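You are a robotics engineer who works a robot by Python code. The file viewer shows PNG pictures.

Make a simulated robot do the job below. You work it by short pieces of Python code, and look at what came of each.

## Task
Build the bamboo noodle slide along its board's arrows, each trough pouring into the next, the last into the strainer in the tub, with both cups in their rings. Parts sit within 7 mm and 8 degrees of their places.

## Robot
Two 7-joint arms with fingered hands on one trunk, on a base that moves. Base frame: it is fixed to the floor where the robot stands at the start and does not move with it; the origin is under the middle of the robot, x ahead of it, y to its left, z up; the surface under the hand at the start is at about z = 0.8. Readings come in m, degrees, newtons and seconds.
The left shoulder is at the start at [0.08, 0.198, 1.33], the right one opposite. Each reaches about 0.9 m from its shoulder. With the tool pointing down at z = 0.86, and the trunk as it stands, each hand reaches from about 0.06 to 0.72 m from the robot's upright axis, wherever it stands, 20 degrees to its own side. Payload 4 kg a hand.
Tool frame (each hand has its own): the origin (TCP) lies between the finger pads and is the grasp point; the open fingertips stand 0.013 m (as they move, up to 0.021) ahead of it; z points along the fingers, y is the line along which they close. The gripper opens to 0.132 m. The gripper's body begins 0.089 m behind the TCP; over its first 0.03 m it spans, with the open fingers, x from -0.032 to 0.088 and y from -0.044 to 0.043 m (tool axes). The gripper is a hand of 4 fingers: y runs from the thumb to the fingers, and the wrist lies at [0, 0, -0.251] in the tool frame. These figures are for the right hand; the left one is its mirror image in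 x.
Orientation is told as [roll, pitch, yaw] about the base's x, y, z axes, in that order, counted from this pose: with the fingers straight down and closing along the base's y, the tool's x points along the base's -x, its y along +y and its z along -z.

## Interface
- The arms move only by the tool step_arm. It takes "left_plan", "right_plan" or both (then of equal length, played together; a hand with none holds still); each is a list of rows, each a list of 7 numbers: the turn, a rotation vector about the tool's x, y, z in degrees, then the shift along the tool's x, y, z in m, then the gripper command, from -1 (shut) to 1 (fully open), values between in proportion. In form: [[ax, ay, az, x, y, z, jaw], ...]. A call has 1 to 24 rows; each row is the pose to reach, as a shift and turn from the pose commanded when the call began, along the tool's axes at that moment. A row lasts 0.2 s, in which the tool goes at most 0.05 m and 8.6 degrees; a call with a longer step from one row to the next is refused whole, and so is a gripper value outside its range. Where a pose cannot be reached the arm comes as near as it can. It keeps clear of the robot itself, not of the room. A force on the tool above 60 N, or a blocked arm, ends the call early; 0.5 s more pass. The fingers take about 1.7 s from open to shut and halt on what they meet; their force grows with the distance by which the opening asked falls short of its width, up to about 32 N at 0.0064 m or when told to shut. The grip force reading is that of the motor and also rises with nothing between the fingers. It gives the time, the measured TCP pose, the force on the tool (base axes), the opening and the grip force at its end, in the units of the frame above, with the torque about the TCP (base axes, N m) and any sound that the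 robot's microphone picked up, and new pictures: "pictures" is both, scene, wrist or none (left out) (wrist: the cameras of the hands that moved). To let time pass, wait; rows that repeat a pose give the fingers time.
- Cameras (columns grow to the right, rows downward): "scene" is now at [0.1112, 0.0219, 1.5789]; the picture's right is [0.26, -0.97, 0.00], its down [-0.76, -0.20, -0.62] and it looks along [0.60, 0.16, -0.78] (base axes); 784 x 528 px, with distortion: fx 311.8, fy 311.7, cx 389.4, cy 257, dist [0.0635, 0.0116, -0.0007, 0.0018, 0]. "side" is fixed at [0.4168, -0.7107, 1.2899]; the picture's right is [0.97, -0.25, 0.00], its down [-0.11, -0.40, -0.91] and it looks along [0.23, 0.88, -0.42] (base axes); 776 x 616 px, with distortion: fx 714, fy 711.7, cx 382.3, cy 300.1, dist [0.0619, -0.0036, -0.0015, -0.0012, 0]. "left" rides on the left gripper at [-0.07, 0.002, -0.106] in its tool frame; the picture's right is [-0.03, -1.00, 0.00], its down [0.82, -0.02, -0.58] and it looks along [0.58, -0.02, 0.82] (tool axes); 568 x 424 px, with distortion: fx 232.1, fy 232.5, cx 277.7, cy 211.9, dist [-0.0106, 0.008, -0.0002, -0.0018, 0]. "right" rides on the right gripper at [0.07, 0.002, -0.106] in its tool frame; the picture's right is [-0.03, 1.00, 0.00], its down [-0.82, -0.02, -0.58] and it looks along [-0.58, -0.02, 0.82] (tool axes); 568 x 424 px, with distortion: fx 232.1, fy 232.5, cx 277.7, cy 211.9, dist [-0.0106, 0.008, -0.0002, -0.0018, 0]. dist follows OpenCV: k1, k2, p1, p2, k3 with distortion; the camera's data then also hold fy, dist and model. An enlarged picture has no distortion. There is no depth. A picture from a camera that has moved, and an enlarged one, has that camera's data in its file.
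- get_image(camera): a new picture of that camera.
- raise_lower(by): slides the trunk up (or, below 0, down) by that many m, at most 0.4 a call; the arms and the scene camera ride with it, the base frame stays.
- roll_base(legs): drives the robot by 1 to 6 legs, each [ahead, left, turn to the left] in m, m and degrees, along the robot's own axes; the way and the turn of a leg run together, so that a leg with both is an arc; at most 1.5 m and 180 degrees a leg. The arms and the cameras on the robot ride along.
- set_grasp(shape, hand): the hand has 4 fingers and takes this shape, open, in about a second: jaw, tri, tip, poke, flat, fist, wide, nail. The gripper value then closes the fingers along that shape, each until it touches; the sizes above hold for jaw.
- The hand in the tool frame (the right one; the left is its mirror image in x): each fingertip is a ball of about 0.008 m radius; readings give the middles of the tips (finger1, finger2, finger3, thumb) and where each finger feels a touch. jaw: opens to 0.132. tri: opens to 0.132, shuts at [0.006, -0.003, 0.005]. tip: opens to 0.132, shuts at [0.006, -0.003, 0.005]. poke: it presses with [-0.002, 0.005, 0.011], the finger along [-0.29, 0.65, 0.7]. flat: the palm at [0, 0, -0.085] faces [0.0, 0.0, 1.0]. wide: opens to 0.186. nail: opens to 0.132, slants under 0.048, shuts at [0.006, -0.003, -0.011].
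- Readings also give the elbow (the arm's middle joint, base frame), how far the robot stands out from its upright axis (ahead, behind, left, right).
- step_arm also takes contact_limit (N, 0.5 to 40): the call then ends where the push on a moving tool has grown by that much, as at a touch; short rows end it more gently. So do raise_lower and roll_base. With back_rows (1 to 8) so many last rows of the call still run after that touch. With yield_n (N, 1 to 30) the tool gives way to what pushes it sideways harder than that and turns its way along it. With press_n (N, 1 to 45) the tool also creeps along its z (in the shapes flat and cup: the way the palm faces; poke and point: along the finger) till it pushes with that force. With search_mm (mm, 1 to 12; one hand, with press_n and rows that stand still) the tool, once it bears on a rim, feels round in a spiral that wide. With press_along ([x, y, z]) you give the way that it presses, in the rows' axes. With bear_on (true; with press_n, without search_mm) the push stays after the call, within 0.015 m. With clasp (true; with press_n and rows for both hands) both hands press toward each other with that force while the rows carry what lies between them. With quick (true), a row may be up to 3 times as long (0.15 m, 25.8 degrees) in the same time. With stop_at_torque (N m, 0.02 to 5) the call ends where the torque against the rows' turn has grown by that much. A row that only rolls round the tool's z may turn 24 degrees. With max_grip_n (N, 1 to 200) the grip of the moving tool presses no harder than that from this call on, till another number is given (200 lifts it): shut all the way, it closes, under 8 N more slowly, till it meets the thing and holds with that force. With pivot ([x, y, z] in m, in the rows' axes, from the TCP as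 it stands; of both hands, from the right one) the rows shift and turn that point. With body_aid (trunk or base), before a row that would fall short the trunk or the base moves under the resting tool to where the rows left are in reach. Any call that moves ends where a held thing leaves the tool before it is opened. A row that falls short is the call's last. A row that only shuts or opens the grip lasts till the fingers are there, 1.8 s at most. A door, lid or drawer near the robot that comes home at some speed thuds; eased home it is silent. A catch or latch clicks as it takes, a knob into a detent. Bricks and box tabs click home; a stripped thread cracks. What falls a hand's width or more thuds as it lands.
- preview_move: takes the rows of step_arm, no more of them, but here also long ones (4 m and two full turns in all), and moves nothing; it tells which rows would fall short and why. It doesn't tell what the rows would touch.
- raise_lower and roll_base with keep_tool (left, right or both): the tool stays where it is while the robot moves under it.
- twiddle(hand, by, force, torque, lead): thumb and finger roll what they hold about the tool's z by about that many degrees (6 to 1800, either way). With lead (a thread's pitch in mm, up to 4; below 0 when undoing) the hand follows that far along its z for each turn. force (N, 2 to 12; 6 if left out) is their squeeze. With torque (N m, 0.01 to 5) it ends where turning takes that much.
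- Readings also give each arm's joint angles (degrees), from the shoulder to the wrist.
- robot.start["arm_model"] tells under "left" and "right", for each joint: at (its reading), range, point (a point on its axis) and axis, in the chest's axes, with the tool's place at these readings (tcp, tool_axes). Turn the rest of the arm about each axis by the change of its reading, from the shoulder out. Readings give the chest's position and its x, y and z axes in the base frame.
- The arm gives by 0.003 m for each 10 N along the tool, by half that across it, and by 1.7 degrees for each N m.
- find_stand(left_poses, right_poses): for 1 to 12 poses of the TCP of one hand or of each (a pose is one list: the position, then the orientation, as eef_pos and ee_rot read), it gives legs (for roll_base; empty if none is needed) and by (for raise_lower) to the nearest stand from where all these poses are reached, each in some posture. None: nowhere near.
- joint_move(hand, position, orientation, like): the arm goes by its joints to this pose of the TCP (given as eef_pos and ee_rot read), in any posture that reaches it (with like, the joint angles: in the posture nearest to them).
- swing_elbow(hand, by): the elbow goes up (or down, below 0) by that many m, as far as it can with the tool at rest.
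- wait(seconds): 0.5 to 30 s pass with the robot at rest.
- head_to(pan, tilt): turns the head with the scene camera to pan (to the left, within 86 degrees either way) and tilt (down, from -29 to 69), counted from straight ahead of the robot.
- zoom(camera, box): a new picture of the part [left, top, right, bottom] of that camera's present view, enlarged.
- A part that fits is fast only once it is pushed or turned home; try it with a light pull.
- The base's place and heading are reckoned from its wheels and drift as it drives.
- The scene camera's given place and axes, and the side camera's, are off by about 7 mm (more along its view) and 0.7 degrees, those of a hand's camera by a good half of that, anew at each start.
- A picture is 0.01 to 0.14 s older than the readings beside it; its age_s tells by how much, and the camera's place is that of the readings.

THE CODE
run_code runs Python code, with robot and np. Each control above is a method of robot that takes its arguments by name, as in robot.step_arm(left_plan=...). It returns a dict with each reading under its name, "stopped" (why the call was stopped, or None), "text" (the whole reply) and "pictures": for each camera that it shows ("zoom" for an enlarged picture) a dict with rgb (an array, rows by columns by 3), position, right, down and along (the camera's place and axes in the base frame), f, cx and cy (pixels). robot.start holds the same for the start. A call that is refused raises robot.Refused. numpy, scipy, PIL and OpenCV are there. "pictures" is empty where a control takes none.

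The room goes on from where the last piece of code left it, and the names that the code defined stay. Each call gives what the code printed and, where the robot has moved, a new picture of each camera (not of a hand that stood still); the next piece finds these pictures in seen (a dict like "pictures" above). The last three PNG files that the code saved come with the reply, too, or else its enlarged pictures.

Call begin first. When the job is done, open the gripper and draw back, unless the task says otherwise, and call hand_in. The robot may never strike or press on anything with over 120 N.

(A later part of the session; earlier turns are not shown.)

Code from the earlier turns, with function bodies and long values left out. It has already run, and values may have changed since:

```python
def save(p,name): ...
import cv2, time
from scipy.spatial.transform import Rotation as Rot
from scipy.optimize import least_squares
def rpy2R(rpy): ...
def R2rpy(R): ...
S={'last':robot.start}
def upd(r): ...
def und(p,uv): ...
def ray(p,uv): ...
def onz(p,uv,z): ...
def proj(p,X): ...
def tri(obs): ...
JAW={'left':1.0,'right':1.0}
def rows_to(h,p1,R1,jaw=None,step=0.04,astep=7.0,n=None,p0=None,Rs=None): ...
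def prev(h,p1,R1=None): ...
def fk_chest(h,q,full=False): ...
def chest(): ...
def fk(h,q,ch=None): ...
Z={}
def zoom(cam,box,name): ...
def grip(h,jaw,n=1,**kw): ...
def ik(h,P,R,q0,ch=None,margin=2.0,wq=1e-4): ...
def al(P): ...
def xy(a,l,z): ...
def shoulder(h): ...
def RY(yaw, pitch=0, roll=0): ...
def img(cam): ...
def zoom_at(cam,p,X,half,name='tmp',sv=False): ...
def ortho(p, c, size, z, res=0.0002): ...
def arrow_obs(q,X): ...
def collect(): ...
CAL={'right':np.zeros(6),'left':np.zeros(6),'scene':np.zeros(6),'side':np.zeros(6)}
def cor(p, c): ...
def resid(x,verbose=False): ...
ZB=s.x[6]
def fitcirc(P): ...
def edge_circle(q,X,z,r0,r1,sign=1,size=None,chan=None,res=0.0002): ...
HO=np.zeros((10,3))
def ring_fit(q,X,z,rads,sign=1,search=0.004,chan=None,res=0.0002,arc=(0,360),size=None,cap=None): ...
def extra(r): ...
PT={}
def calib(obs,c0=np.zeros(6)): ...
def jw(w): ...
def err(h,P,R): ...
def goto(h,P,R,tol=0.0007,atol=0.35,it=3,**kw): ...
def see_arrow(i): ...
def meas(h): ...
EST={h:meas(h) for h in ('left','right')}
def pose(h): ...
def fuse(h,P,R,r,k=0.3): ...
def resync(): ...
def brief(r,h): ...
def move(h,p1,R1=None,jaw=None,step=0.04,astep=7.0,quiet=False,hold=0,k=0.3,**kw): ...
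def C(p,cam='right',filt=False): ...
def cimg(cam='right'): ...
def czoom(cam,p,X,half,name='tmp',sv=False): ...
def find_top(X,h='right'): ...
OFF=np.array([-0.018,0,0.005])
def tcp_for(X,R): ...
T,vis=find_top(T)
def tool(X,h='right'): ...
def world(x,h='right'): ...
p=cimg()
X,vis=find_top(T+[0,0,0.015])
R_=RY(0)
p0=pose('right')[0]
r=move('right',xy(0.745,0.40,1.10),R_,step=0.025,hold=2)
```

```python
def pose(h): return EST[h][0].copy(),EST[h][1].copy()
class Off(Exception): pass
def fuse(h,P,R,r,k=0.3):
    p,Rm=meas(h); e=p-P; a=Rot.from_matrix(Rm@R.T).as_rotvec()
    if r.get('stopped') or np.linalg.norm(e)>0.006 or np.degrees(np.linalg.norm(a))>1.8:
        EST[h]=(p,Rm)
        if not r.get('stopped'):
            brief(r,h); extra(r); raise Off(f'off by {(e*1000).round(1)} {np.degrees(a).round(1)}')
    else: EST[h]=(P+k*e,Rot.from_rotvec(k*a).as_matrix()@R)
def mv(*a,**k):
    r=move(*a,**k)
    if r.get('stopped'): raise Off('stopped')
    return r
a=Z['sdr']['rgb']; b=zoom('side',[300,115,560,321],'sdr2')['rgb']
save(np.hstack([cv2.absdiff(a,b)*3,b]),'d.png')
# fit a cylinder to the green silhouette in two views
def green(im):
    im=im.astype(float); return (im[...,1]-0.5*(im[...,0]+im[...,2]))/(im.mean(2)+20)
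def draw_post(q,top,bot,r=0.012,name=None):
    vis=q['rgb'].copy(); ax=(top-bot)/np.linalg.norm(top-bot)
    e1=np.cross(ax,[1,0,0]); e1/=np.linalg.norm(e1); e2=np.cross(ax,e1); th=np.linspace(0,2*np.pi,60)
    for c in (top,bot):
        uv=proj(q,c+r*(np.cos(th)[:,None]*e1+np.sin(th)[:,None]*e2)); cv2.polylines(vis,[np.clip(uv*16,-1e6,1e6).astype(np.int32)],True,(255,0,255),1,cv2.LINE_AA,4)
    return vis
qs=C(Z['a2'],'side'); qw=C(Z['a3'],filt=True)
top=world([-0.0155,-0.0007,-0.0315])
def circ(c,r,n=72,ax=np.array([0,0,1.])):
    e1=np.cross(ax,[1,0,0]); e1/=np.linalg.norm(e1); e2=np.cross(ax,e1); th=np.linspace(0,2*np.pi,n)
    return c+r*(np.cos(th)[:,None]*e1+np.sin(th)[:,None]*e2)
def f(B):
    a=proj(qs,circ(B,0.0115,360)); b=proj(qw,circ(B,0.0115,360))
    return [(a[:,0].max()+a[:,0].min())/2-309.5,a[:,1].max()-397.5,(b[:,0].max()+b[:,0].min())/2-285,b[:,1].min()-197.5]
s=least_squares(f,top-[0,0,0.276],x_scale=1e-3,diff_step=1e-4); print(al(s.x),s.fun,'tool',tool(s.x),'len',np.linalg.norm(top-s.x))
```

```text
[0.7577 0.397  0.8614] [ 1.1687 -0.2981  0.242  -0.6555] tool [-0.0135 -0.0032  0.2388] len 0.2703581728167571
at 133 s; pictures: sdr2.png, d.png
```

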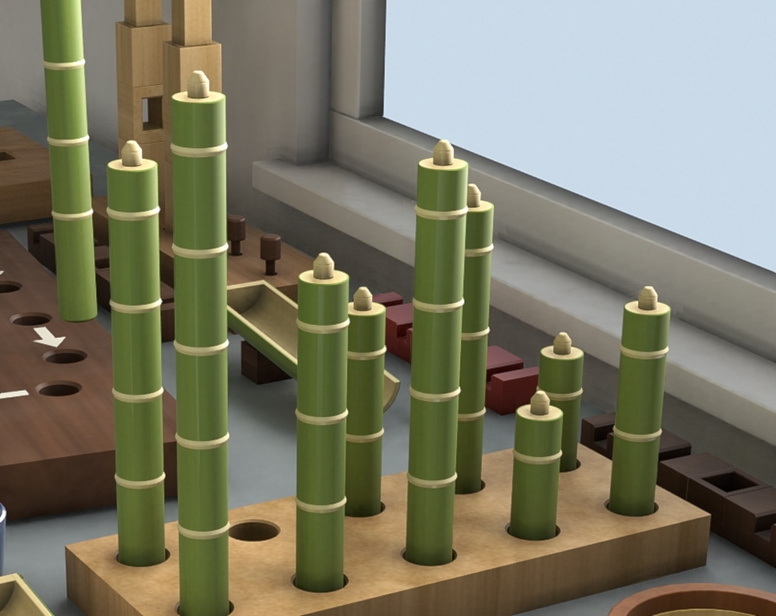

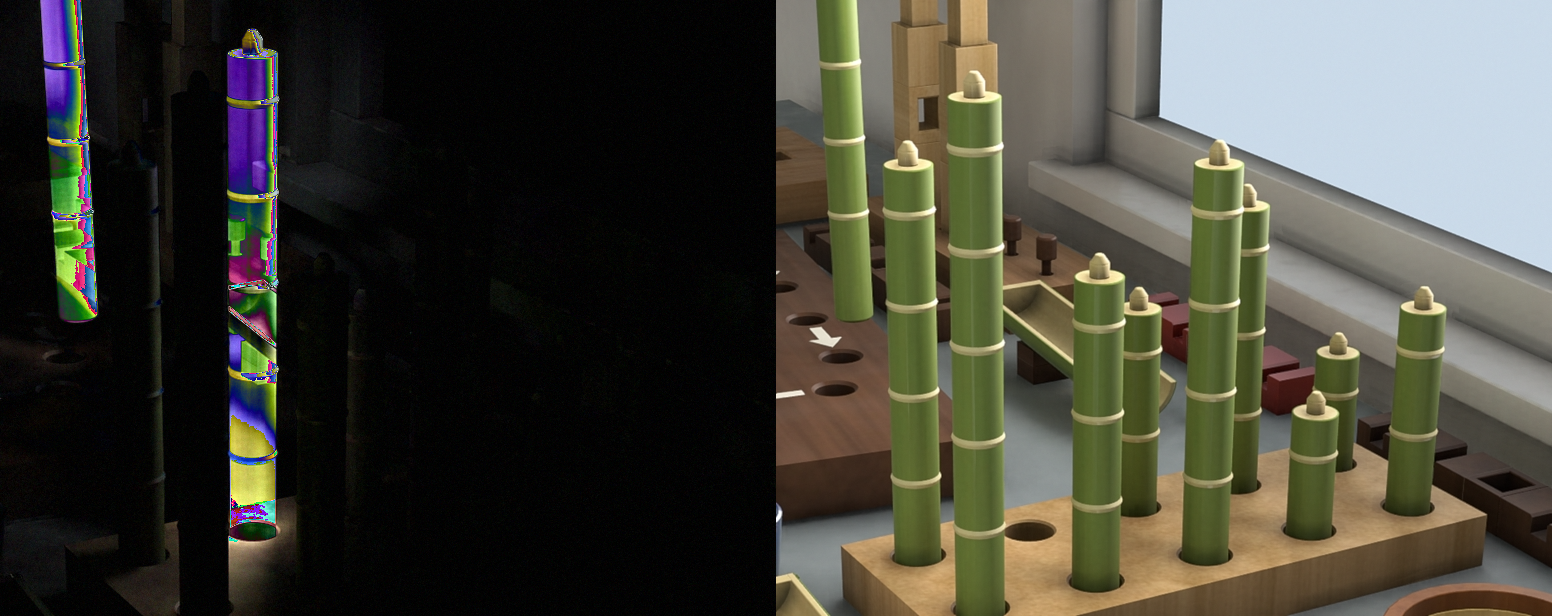

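```python
BOT=tool(s.x); TOP=np.array([-0.0155,-0.0007,-0.0315])
def place_tool_point(x,X,R): return np.array(X)-R@np.array(x)
def measure_foot(hole,h='right'):
    B=world(BOT,h); p=cimg(h); mid=(B+hole)/2
    d=np.linalg.norm(p['position']-B); q=czoom(h,p,mid,max(48,int(232*0.055/d)),'foot')
    Xh,r,sc,v1=ring_fit(q,hole,ZB-0.0025,[0.0123],size=0.05)
    c=al(p['position'])-al(B); ang=np.degrees(np.arctan2(-c[1],-c[0]))  # angle in (row,col) axes
    Xb,rb,scb,v2=ring_fit(q,B,B[2],[0.0118],sign=-1,search=0.006,chan=green,arc=(ang-80,ang+80),size=0.05)
    print('hole',al(Xh),((al(Xh)-al(hole))*1000).round(1),round(r,4),round(sc,2),'| foot',al(Xb),'tool',tool(Xb,h),round(rb,4),round(scb,2))
    save(np.hstack([v1,v2]),'v.png'); return Xh,Xb
R_=RY(0); hole=HO[1]
X=hole+R_@[-0.028,0,0]; X[2]=ZB+0.024
mv('right',place_tool_point(BOT,X,R_),R_,step=0.025)
X[2]=ZB+0.010
mv('right',place_tool_point(BOT,X,R_),R_,step=0.01)
Xh,Xb=measure_foot(hole); save(Z['foot'],'foot.png')
q=czoom('side',cimg('side'),hole,65,'sfoot'); save(draw_post(q,world(TOP),Xb),'sfoot.png')
```

```text
right: al [0.7404, 0.6646, 1.0995] rot [-0.0, 0.2, 0.5] F [0.4, 0.0, -1.0] w 0.0034 g 20.1
right: al [0.7407, 0.663, 1.0819] rot [0.0, 0.3, 0.5] F [-0.4, -0.3, -0.5] w 0.0034 g 19.8
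hole [0.7312 0.6608 0.8328] [2.8 0.5 0. ] 0.0123 0.79 | foot [0.7598 0.6605 0.8446] tool [-0.0178 -0.0028  0.2388] 0.0122 0.92
at 137 s; pictures: scene, right, side, v.png, foot.png, sfoot.png
```

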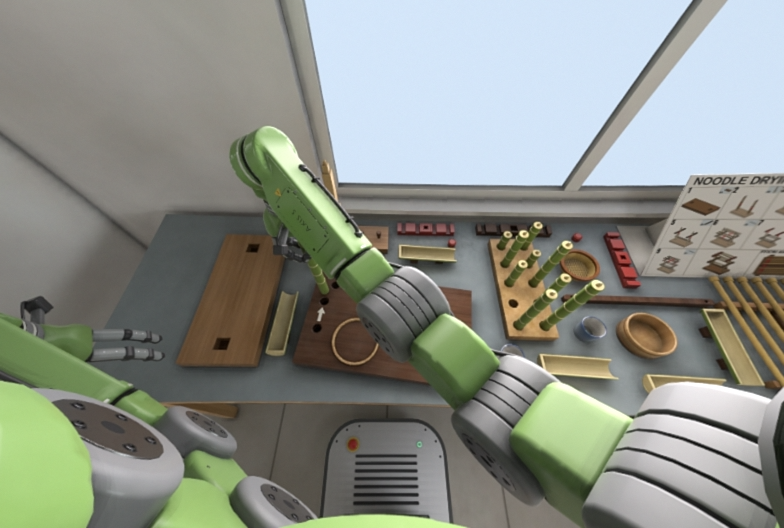

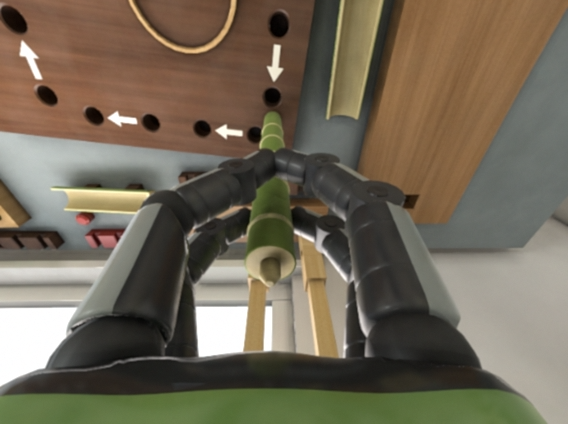

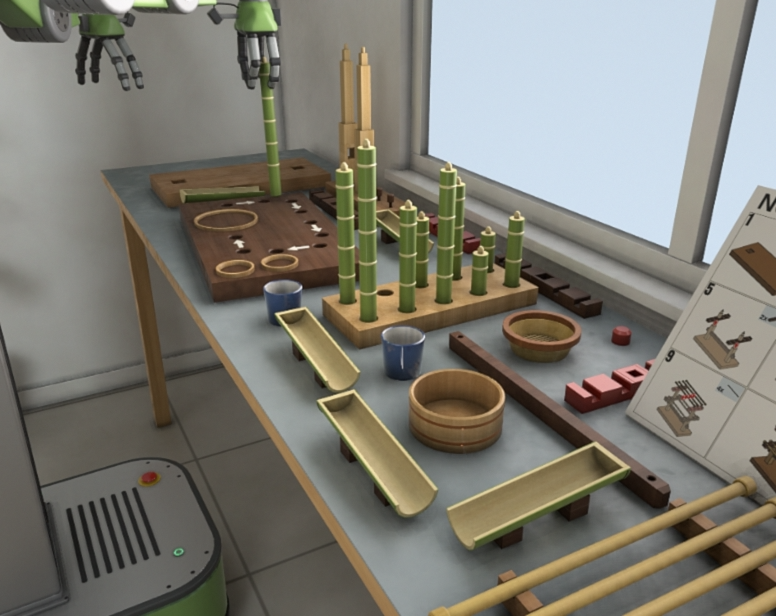

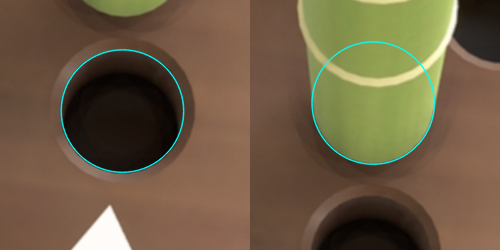

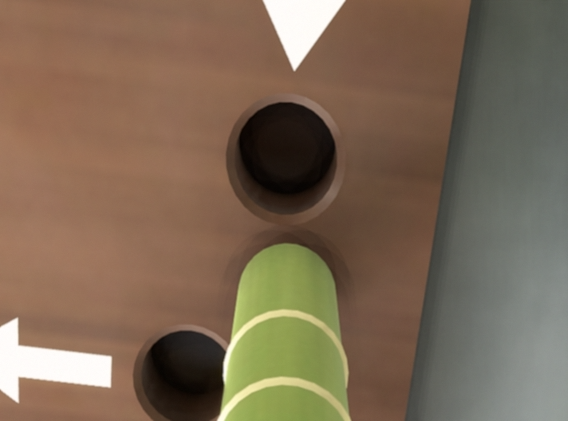

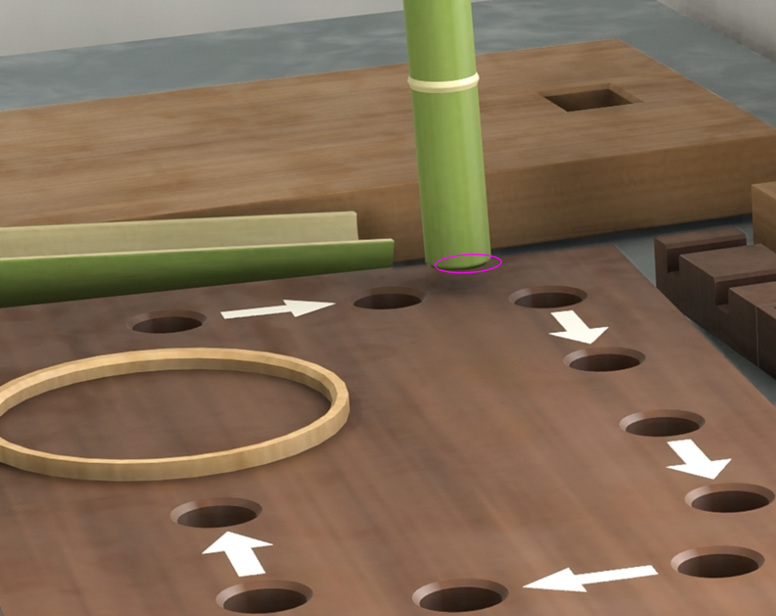

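```python
BOT=tool(Xb); p0,R_=pose('right'); d=Xh-Xb; d[2]=-0.005; d+=xy(0.0004,0,0)
mv('right',p0+d,R_,step=0.01,k=0)
czoom('side',cimg('side'),hole,65,'s1',True)
p0,R_=pose('right')
r=move('right',p0+[0,0,-0.042],R_,step=0.002,contact_limit=4,k=0)
print('foot z',world(BOT)[2],r.get('right_touch'))
czoom('side',cimg('side'),hole,65,'s2',True)
```

```text
right: al [0.7121, 0.6632, 1.0794] rot [0.0, 0.1, 0.5] F [0.1, -0.1, 0.0] w 0.0034 g 20.0
right: al [0.7136, 0.6643, 1.0461] rot [-0.0, 0.2, 0.5] F [0.1, 0.2, 1.2] w 0.0034 g 19.6 STOPPED: stopped in row 20 (right hand): the force on the tool changed by as much as was asked; the commanded pose now lies on the row's line, as far along as the tool got
  >> stopped in row 20 (right hand): the force on the tool changed by as much as was asked; the commanded pose now lies on the row's line, as far along as the tool got
foot z 0.8072070544477576 [None, [-0.0172, 0.009, 0.0036], [-0.0167, -0.0125, 0.0039], None]
at 143 s; pictures: scene, right, side, s1.png, s2.png
```

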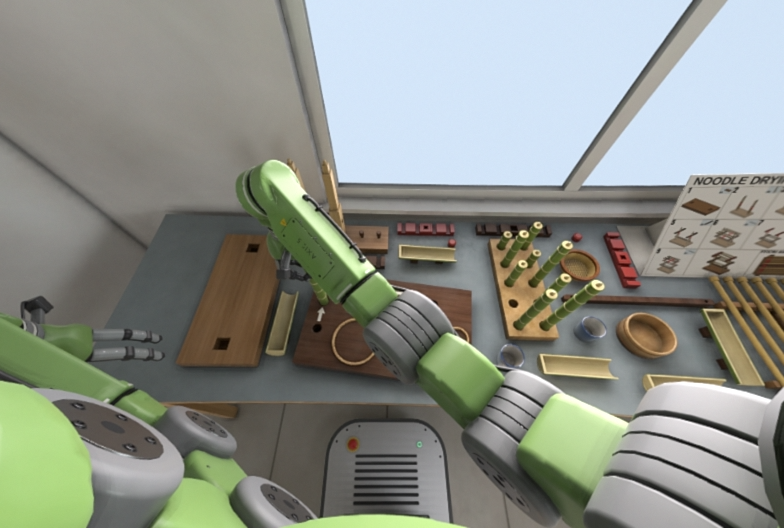

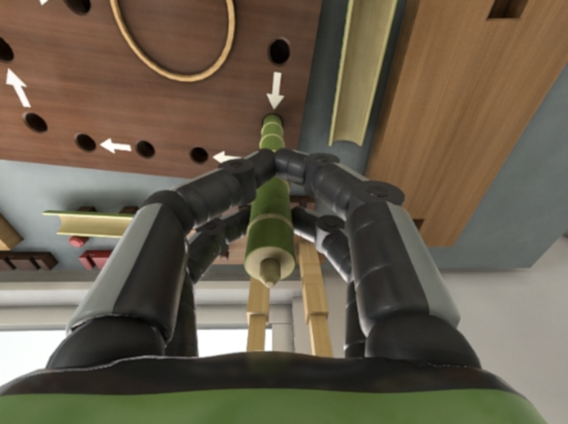

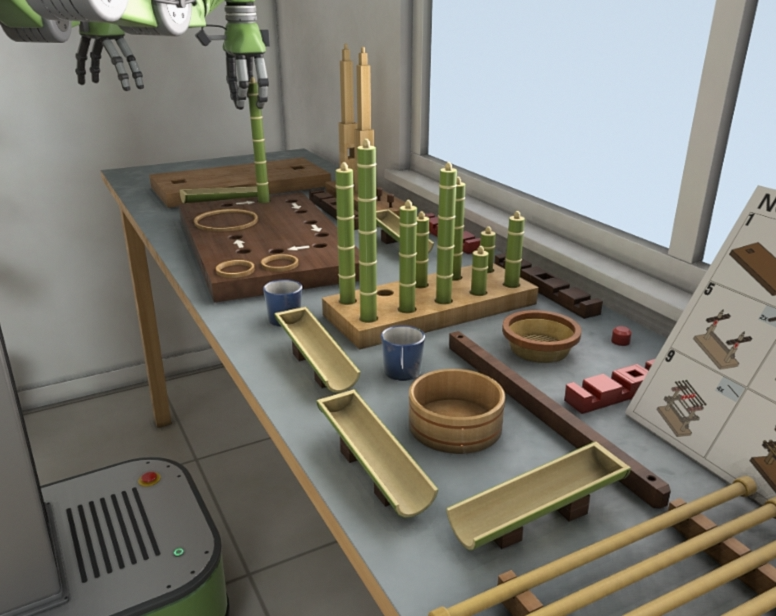

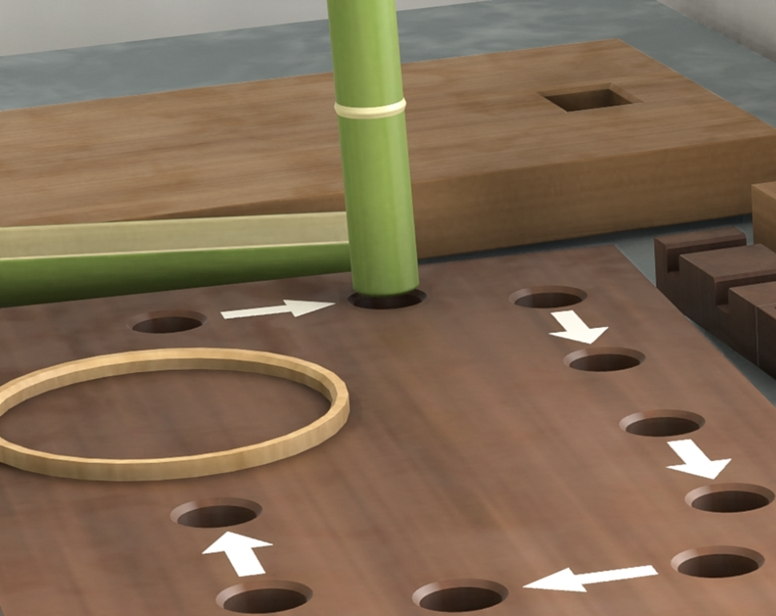

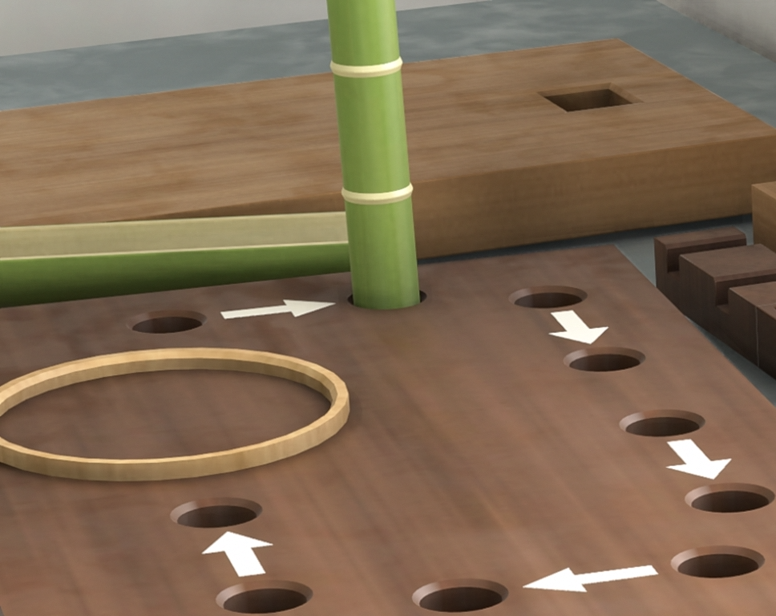

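```python
def extra(r):
    known=('t:','left_','right_','trunk travel','robot x','stands out','chest ','head pan','right joints allow','left joints allow','stopped in row')
    ls=[l for l in r['text'].split('\n') if l.strip() and not l.startswith(known)]
    if ls: print('  >>',' | '.join(ls))
p0,R_=pose('right')
r=move('right',p0+[0,0,-0.006],R_,step=0.001,contact_limit=6,k=0); print('foot z',world(BOT)[2])
r=grip('right',jw(0.045),n=2)
p0,R_=pose('right')
mv('right',p0+[0,0,0.075],R_,step=0.02)
T=np.r_[HO[1,:2],1.076]; X,vis=find_top(T); save(vis,'v.png')
mv('right',xy(0.78,0.40,1.125),RY(0),jaw=jw(0.05))
mv('right',xy(0.76,0.10,1.125),RY(0))
T=PT['R1'].copy(); R_=RY(0)
prev('right',tcp_for(T+[0,0,0.015],R_),R_)
```

```text
right: al [0.7136, 0.6644, 1.0458] rot [0.1, -0.3, 0.5] F [0.0, 0.2, 2.4] w 0.0037 g 20.3 STOPPED: stopped in row 6 (right hand): the force on the tool changed by as much as was asked; the commanded pose now lies on the row's line, as far along as the tool got
foot z 0.8070599706118681
right: al [0.7129, 0.6641, 1.0465] rot [0.1, -0.1, -0.0] F [-0.8, 0.2, -0.3] w 0.0452 g 0.1 Fm [-0.02, 0.12, 0.98]
  tips [[0.018, 0.0309, 0.0051], [-0.0181, 0.031, 0.0044], [-0.018, -0.031, 0.0051], [0.0182, -0.0311, 0.0051]]
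right: al [0.7115, 0.6641, 1.1214] rot [0.2, -0.1, -0.0] F [0.1, 0.0, -0.2] w 0.0452 g 0.2
top [0.724  0.6621 1.076 ] shift mm [-4.4  1.8  0. ] r 0.0117 score 0.44
right: al [0.7794, 0.4006, 1.1246] rot [0.1, 0.3, 0.1] F [1.1, -0.1, 0.6] w 0.0495 g 0.1
right: al [0.7584, 0.1, 1.1267] rot [0.1, 0.3, 0.1] F [0.6, 0.3, 0.5] w 0.0495 g 0.0
every row is in reach
right fingertips at the last pose, as now bent (base frame): [[0.591, 0.231, 1.093], [0.626, 0.24, 1.093], [0.642, 0.177, 1.093], [0.607, 0.167, 1.093]]
at 152 s; pictures: scene, right, side, v.png
```

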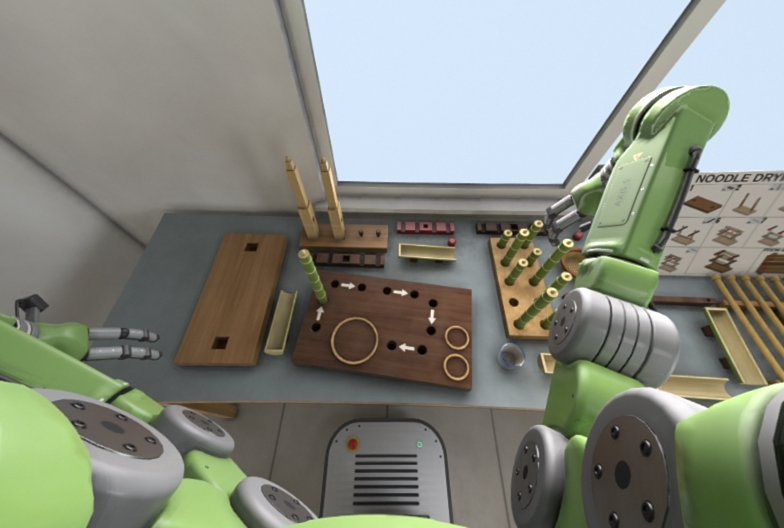

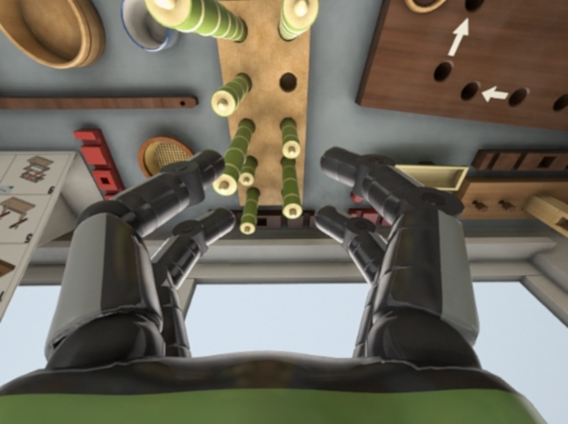

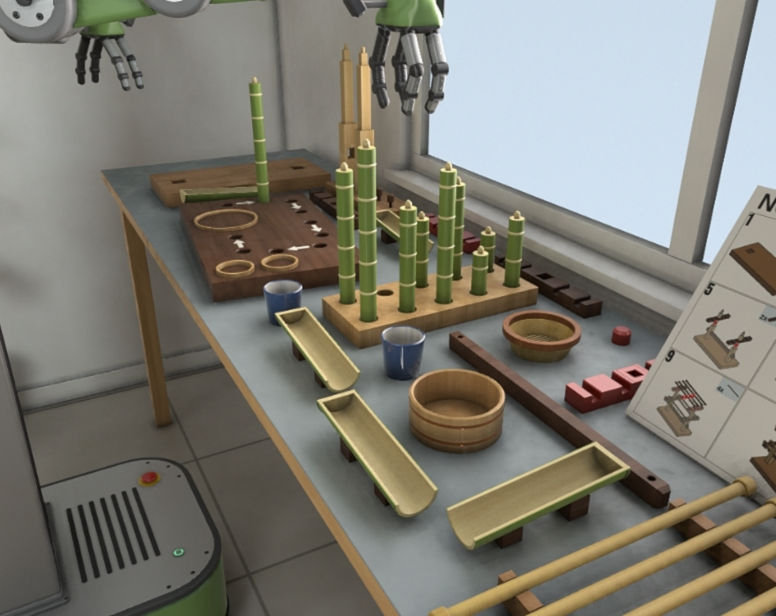

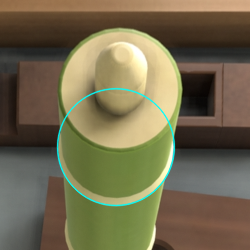

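```python
def find_top(X,h='right',search=0.005):
    p=cimg(h); d=np.linalg.norm(p['position']-X); q=czoom(h,p,X,max(48,int(232*0.04/d)))
    Xc,r,sc,vis=ring_fit(q,X,X[2],[0.0108,0.0112],sign=1,search=search,chan=green,size=0.05)
    print('top',al(Xc),'shift mm',((al(Xc)-al(X))*1000).round(1),'r',round(r,4),'score',round(sc,2)); return Xc,vis
def pick_post(key,yaw=0,g=0.036,hover=0.015):
    global TOP,BOT
    T=PT[key].copy(); R_=RY(yaw)
    mv('right',tcp_for(T+[0,0,hover],R_),R_,jaw=jw(0.05),step=0.02,k=0.5)
    T2,vis=find_top(T)
    if np.linalg.norm(T2-T)>0.005: save(vis,'v.png'); raise Off('top far off')
    T=T+0.6*(T2-T)
    mv('right',tcp_for(T+[0,0,-g],R_),R_,step=0.015,jaw=jw(0.042),k=0.2)
    r=grip('right',-1,max_grip_n=20); t=r.get('right_touch'); print('touch',t)
    if not t or t[1] is None or t[2] is None: raise Off('no touch')
    X,vis2=find_top(T); TOP=tool(X); print('TOP',TOP); save(np.hstack([vis,vis2]),'v.png')
    BOT=tool(np.r_[X[:2],0.8065]); print('BOT',BOT)
    p0,R_=pose('right'); r=mv('right',p0+[0,0,0.03],R_,step=0.01); print('touch',r.get('right_touch'))
mv('right',xy(0.72,0.049,1.12),RY(0))
pick_post('R1')
p0,R_=pose('right'); mv('right',p0+[0,0,0.02],R_,step=0.01)
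zoom('side',[300,90,560,335],'a')
```

```text
right: al [0.7171, 0.0487, 1.1228] rot [0.1, 0.3, 0.0] F [0.0, 0.4, -0.8] w 0.0495 g 0.0
right: al [0.6482, 0.0494, 1.096] rot [-0.1, -0.1, 0.0] F [-0.5, -1.1, 0.2] w 0.0495 g 0.1
top [0.6686 0.0498 1.077 ] shift mm [1.4 1.  0. ] r 0.0113 score 0.75
right: al [0.6511, 0.0497, 1.0463] rot [-0.1, 0.0, 0.0] F [0.3, 0.9, 0.1] w 0.0411 g 0.0
right: al [0.6509, 0.0497, 1.0462] rot [-0.1, 0.0, 0.0] F [0.2, -0.1, -1.1] w 0.0066 g 20.1 Fm [0.22, -0.04, -0.18]
  tips [[0.0182, 0.0054, 0.0034], [-0.0183, 0.0167, 0.0039], [-0.0179, -0.0176, 0.0039], [0.0186, -0.005, 0.0035]]
touch [None, [-0.0169, 0.0123, 0.0046], [-0.0173, -0.0122, 0.0044], None]
top [0.6704 0.0492 1.077 ] shift mm [ 2.3 -0.2  0. ] r 0.0117 score 0.63
TOP [-0.0201 -0.0002 -0.0309]
BOT [-0.0201 -0.0001  0.2396]
right: al [0.6499, 0.0499, 1.0754] rot [-0.1, 0.0, 0.0] F [0.6, -0.3, -1.2] w 0.0066 g 20.0
touch [None, [-0.0168, 0.0125, 0.0043], [-0.0176, -0.0116, 0.0039], None]
right: al [0.6509, 0.0494, 1.0964] rot [-0.1, -0.1, 0.0] F [-0.5, -0.1, -0.6] w 0.0066 g 20.2
at 161 s; pictures: scene, right, side, v.png, a.png
```

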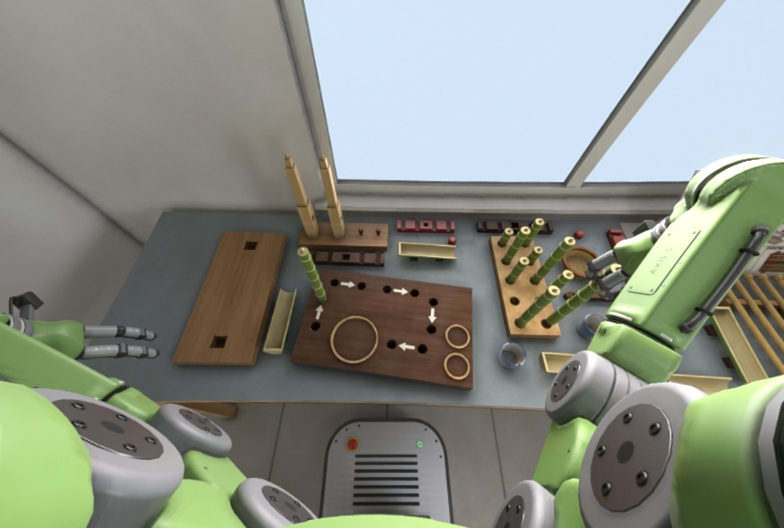

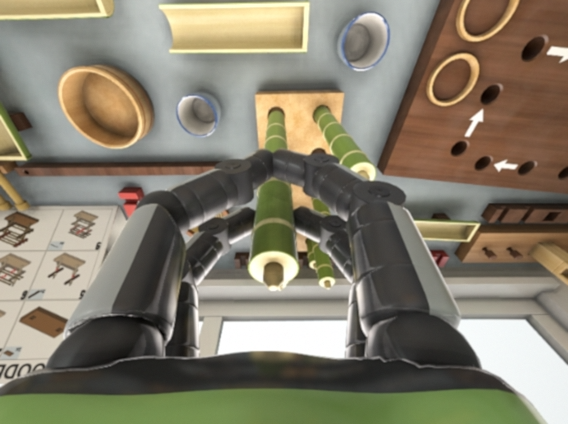

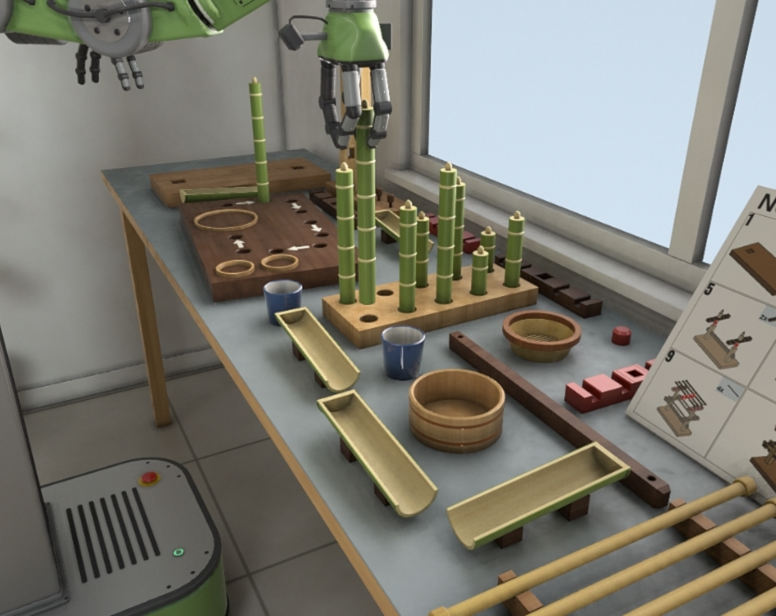

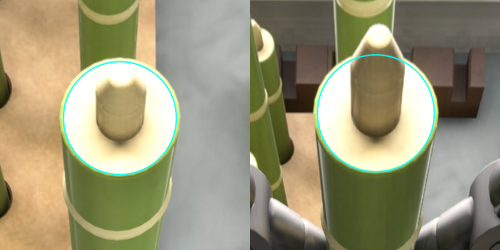

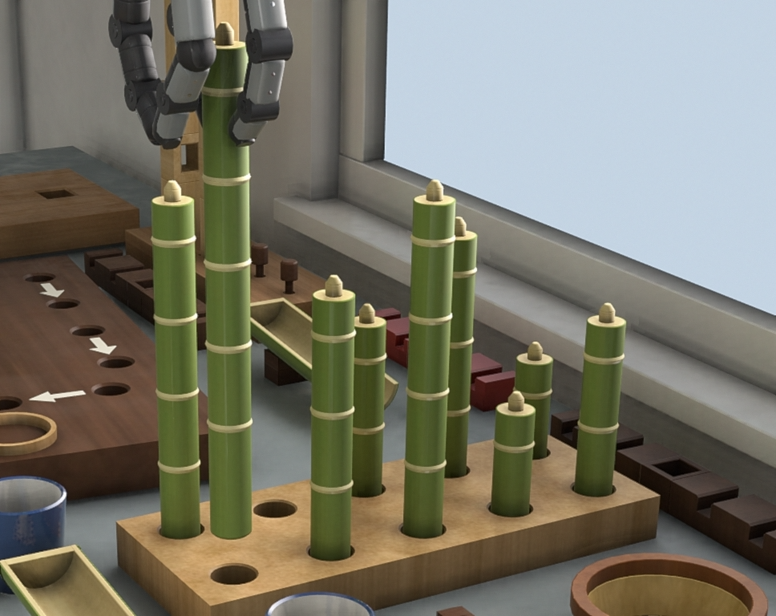

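```python
def foot_to(a,l,z,yaw,**k):
    R_=RY(yaw); return mv('right',place_tool_point(BOT,xy(a,l,z),R_),R_,**k)
def hover_post(i,yaw,off=0.027):
    R_=RY(yaw); X=HO[i]+R_@[-off,0,0]; X[2]=world(BOT)[2]
    mv('right',place_tool_point(BOT,X,R_),R_,step=0.025,k=0.5)
    X[2]=ZB+0.010
    mv('right',place_tool_point(BOT,X,R_),R_,step=0.01,k=0.5)
def insert_post(i,Xh,Xb):
    global BOT
    BOT=tool(Xb); p0,R_=pose('right'); d=Xh-Xb; d[2]=-0.005; d+=R_@[-0.0004,0,0]
    mv('right',p0+d,R_,step=0.01,k=0,quiet=True)
    czoom('side',cimg('side'),HO[i],65,'s1',True)
    p0,R_=pose('right')
    r=move('right',p0+[0,0,-0.040],R_,step=0.002,contact_limit=4,k=0)
    z=world(BOT)[2]; print('foot z',round(z,4),r.get('right_touch')); return z
def release_post(up=0.07):
    grip('right',jw(0.045),n=2); p0,R_=pose('right'); mv('right',p0+[0,0,up],R_,step=0.02)
zf=world(BOT)[2]; print(zf)
foot_to(0.733,0.12,zf,0,step=0.015)
foot_to(0.76,0.21,zf,0,step=0.025)
foot_to(0.76,0.42,zf,0,step=0.03)
foot_to(0.68,0.56,zf,0,step=0.025)
hover_post(0,0)
Xh,Xb=measure_foot(HO[0])
z=insert_post(0,Xh,Xb)
```

```text
0.856474196851786
right: al [0.713, 0.1184, 1.0964] rot [-0.2, 0.0, 0.0] F [0.6, -0.4, -0.6] w 0.0066 g 19.9
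right: al [0.7406, 0.2104, 1.0972] rot [-0.2, 0.0, 0.0] F [-0.1, -0.2, -0.6] w 0.0066 g 20.0
right: al [0.741, 0.4173, 1.0961] rot [-0.1, 0.0, 0.0] F [0.6, 0.7, -0.4] w 0.0065 g 19.9
right: al [0.6614, 0.5608, 1.0959] rot [-0.3, 0.0, 0.0] F [-0.2, 0.8, -0.5] w 0.0065 g 20.2
right: al [0.658, 0.6718, 1.0981] rot [-0.4, 0.1, -0.1] F [-0.8, -0.8, -0.9] w 0.0065 g 19.6
right: al [0.6551, 0.6695, 1.0852] rot [0.2, 0.0, 0.0] F [0.4, 0.2, -0.9] w 0.0065 g 20.3
hole [0.6472 0.6721 0.8328] [-1.5  1.4  0. ] 0.0117 0.72 | foot [0.6705 0.6725 0.8455] tool [-0.0152  0.0019  0.2396] 0.0123 0.89
right: al [0.6333, 0.6707, 1.0471] rot [0.2, 0.0, 0.0] F [0.6, -0.3, 0.6] w 0.0066 g 20.0 STOPPED: stopped in row 20 (right hand): the force on the tool changed by as much as was asked; the commanded pose now lies on the row's line, as far along as the tool got
foot z 0.8075 [None, [-0.0173, 0.0122, 0.0043], [-0.0171, -0.0117, 0.0039], None]
at 180 s; pictures: scene, right, side, v.png, s1.png
```

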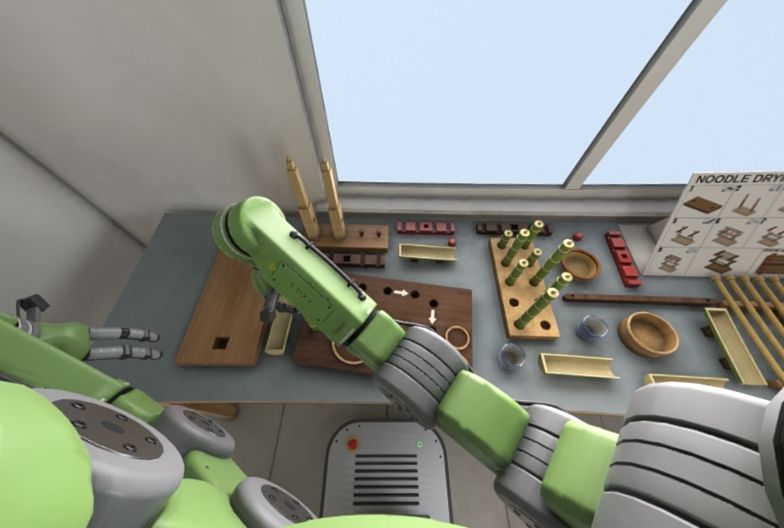

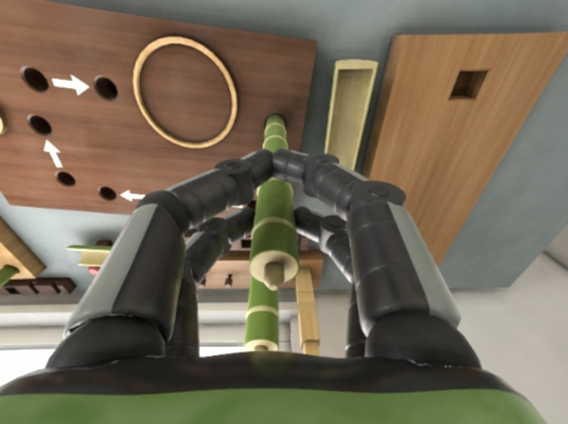

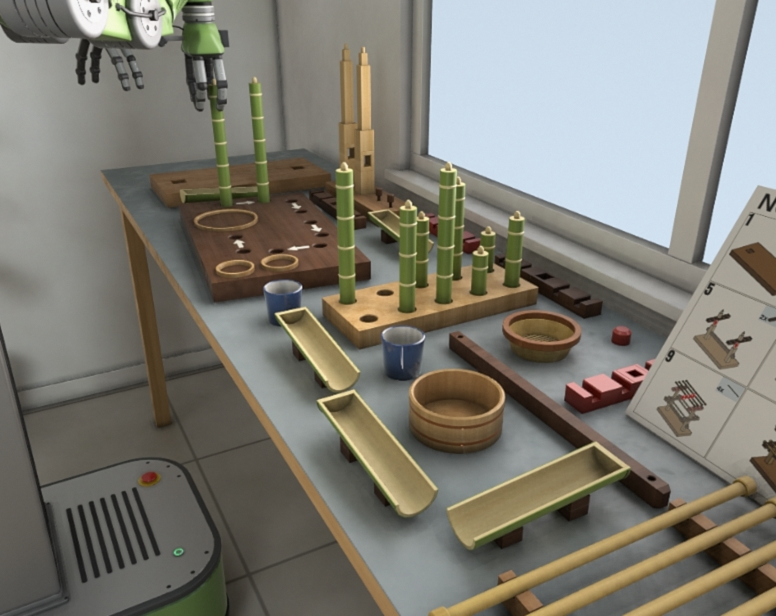

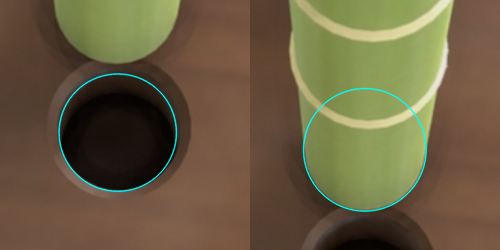

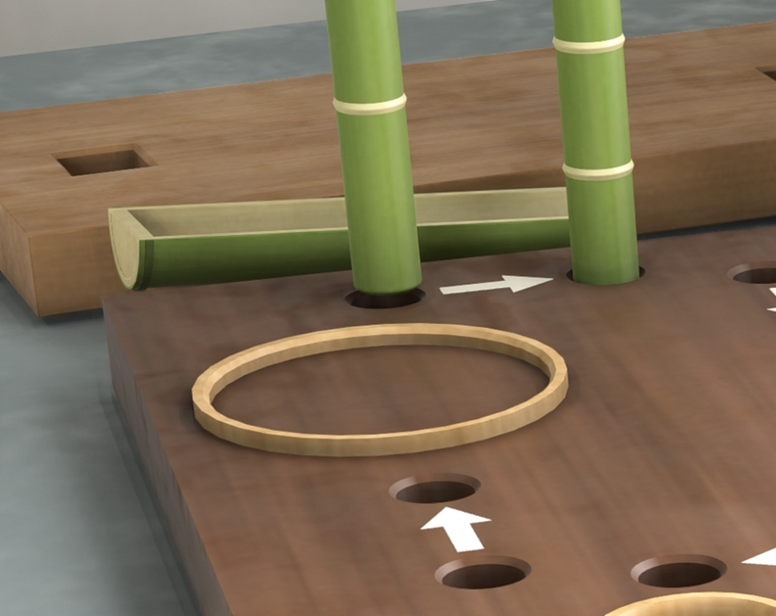

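```python
def hover_post(i,yaw,off=(-0.027,0,0)):
    R_=RY(yaw); X=HO[i]+R_@np.array(off); X[2]=world(BOT)[2]
    mv('right',place_tool_point(BOT,X,R_),R_,step=0.02,k=0.5)
    X[2]=ZB+0.010
    mv('right',place_tool_point(BOT,X,R_),R_,step=0.01,k=0.5)
def lift_to(zf):
    p0,R_=pose('right'); mv('right',p0+[0,0,zf-world(BOT)[2]],R_,step=0.012)
release_post(0.072)
mv('right',xy(0.68,0.50,1.105),RY(0),jaw=jw(0.05))
mv('right',xy(0.70,0.22,1.08),RY(0))
mv('right',xy(0.66,0.125,1.075),RY(0))
pick_post('L1'); lift_to(0.862)
foot_to(0.72,0.20,0.862,0,step=0.02)
foot_to(0.74,0.42,0.862,60,step=0.03)
foot_to(0.745,0.52,0.862,153,step=0.03)
hover_post(2,153,(0,0.031,0))
Xh,Xb=measure_foot(HO[2])
```

```text
right: al [0.6326, 0.6703, 1.0477] rot [0.2, 0.0, 0.0] F [-0.1, -0.2, 0.0] w 0.0449 g 0.1 Fm [0.06, -0.17, 0.45]
  tips [[0.0175, 0.0299, 0.0062], [-0.0171, 0.0306, 0.0048], [-0.0185, -0.0309, 0.0048], [0.0183, -0.0302, 0.0058]]
right: al [0.6315, 0.6694, 1.1198] rot [0.2, 0.0, 0.1] F [0.0, 0.0, 0.5] w 0.0449 g 0.2
right: al [0.6798, 0.4995, 1.1058] rot [0.3, 0.0, 0.0] F [0.6, 0.2, -0.2] w 0.0498 g 0.1
right: al [0.6986, 0.2171, 1.0788] rot [0.5, 0.2, 0.0] F [0.3, -0.4, 0.1] w 0.0498 g 0.1
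right: al [0.6575, 0.1251, 1.0746] rot [-0.1, -0.1, 0.0] F [0.3, -0.8, 0.2] w 0.0498 g 0.1
right: al [0.6484, 0.1184, 1.0509] rot [-0.1, -0.2, 0.0] F [0.1, -1.1, -0.9] w 0.0498 g 0.1
top [0.67   0.1194 1.0305] shift mm [2.3 0.5 0. ] r 0.0114 score 0.78
right: al [0.6502, 0.1206, 0.9991] rot [-0.1, 0.0, 0.0] F [0.1, 0.4, 0.0] w 0.0404 g 0.0
right: al [0.6502, 0.1205, 0.9993] rot [-0.1, -0.1, 0.0] F [-0.6, -0.2, 0.4] w 0.0035 g 19.8 Fm [0.17, -0.03, -0.15]
  tips [[0.0174, 0.0081, 0.0055], [-0.0176, 0.0171, 0.0036], [-0.0172, -0.0178, 0.0044], [0.0195, -0.0015, 0.004]]
touch [None, [-0.0178, 0.0112, 0.0043], [-0.0168, -0.0126, 0.0045], None]
top [0.6715 0.1207 1.0305] shift mm [2.5 1.5 0. ] r 0.0116 score 0.63
TOP [-0.0206  0.0012 -0.0311]
BOT [-0.0206  0.0013  0.1929]
right: al [0.6513, 0.1219, 1.0291] rot [-0.1, -0.2, 0.0] F [0.2, 0.0, 0.4] w 0.0035 g 20.1
touch [None, [-0.0171, 0.0115, 0.0041], [-0.0166, -0.012, 0.0042], None]
right: al [0.6514, 0.1211, 1.0544] rot [-0.1, -0.1, 0.0] F [0.4, 0.0, -0.2] w 0.0035 g 20.1
right: al [0.6995, 0.1992, 1.0546] rot [-0.2, 0.0, 0.0] F [0.1, 1.0, -0.5] w 0.0034 g 20.2
right: al [0.7304, 0.4004, 1.0544] rot [0.4, 0.0, 59.9] F [0.0, -0.9, -1.3] w 0.0034 g 19.6
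right: al [0.7659, 0.5117, 1.0554] rot [0.2, 0.0, 153.1] F [-0.2, 0.0, -0.6] w 0.0034 g 20.1
right: al [0.7842, 0.5982, 1.0559] rot [0.3, 0.0, 153.1] F [0.6, 1.0, 0.5] w 0.0034 g 19.7
right: al [0.7861, 0.5984, 1.0381] rot [-0.1, -0.3, 153.0] F [-0.5, -0.5, -0.4] w 0.0034 g 20.5
hole [0.7792 0.6349 0.8328] [-0.1  0.8 -0. ] 0.0123 0.79 | foot [0.7685 0.6085 0.8453] tool [-0.019  -0.0014  0.1929] 0.0123 0.84
at 207 s; pictures: scene, right, side, v.png
```

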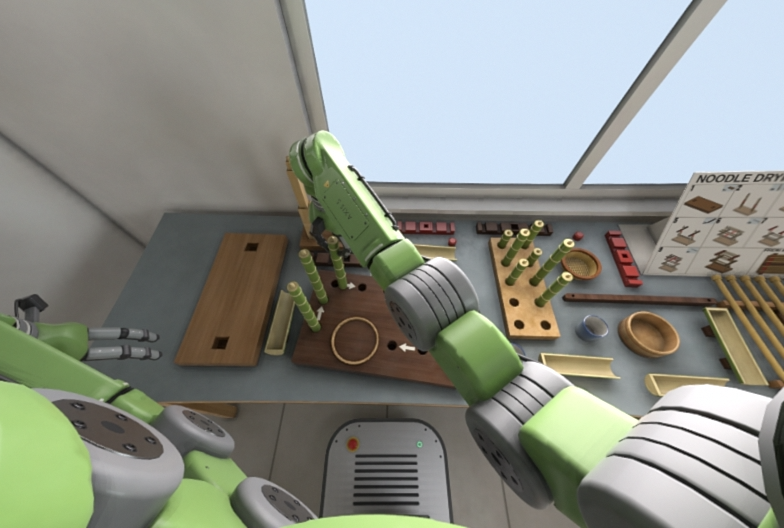

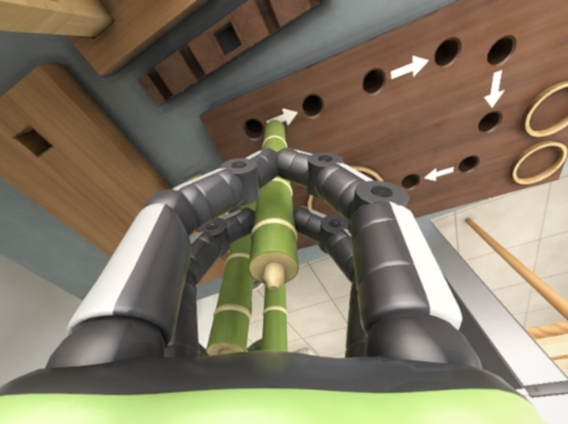

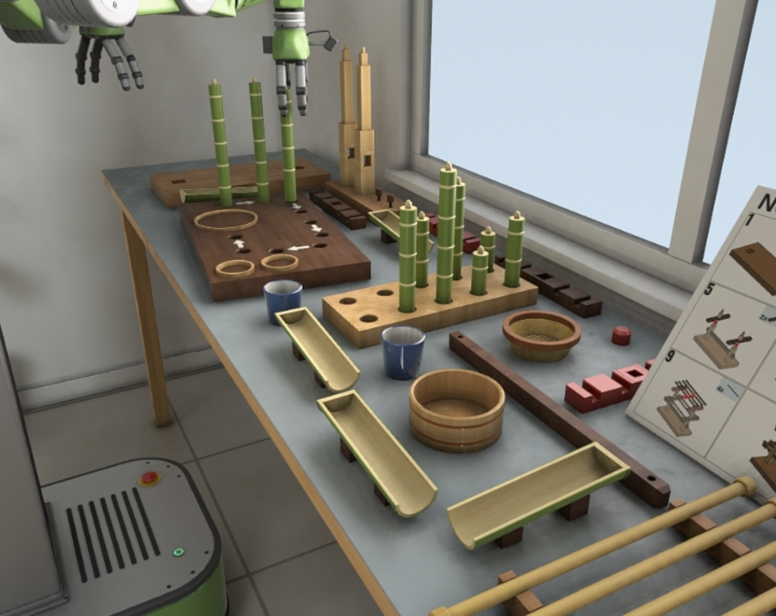

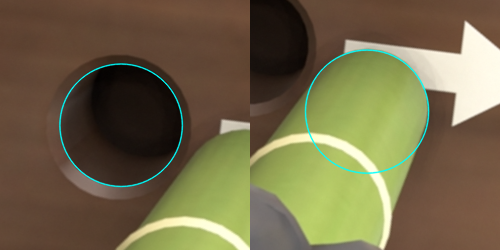

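```python
z=insert_post(2,Xh,Xb)
zoom('side',[190,20,400,230],'a')
```

```text
right: al [0.7958, 0.6241, 1.0006] rot [-0.1, -0.3, 153.0] F [-0.2, 0.1, 0.8] w 0.0036 g 20.5 STOPPED: stopped in row 20 (right hand): the force on the tool changed by as much as was asked; the commanded pose now lies on the row's line, as far along as the tool got
foot z 0.8078 [None, [-0.0162, 0.0114, 0.0042], [-0.0181, -0.012, 0.0042], None]
at 212 s; pictures: scene, right, side, s1.png, a.png
```

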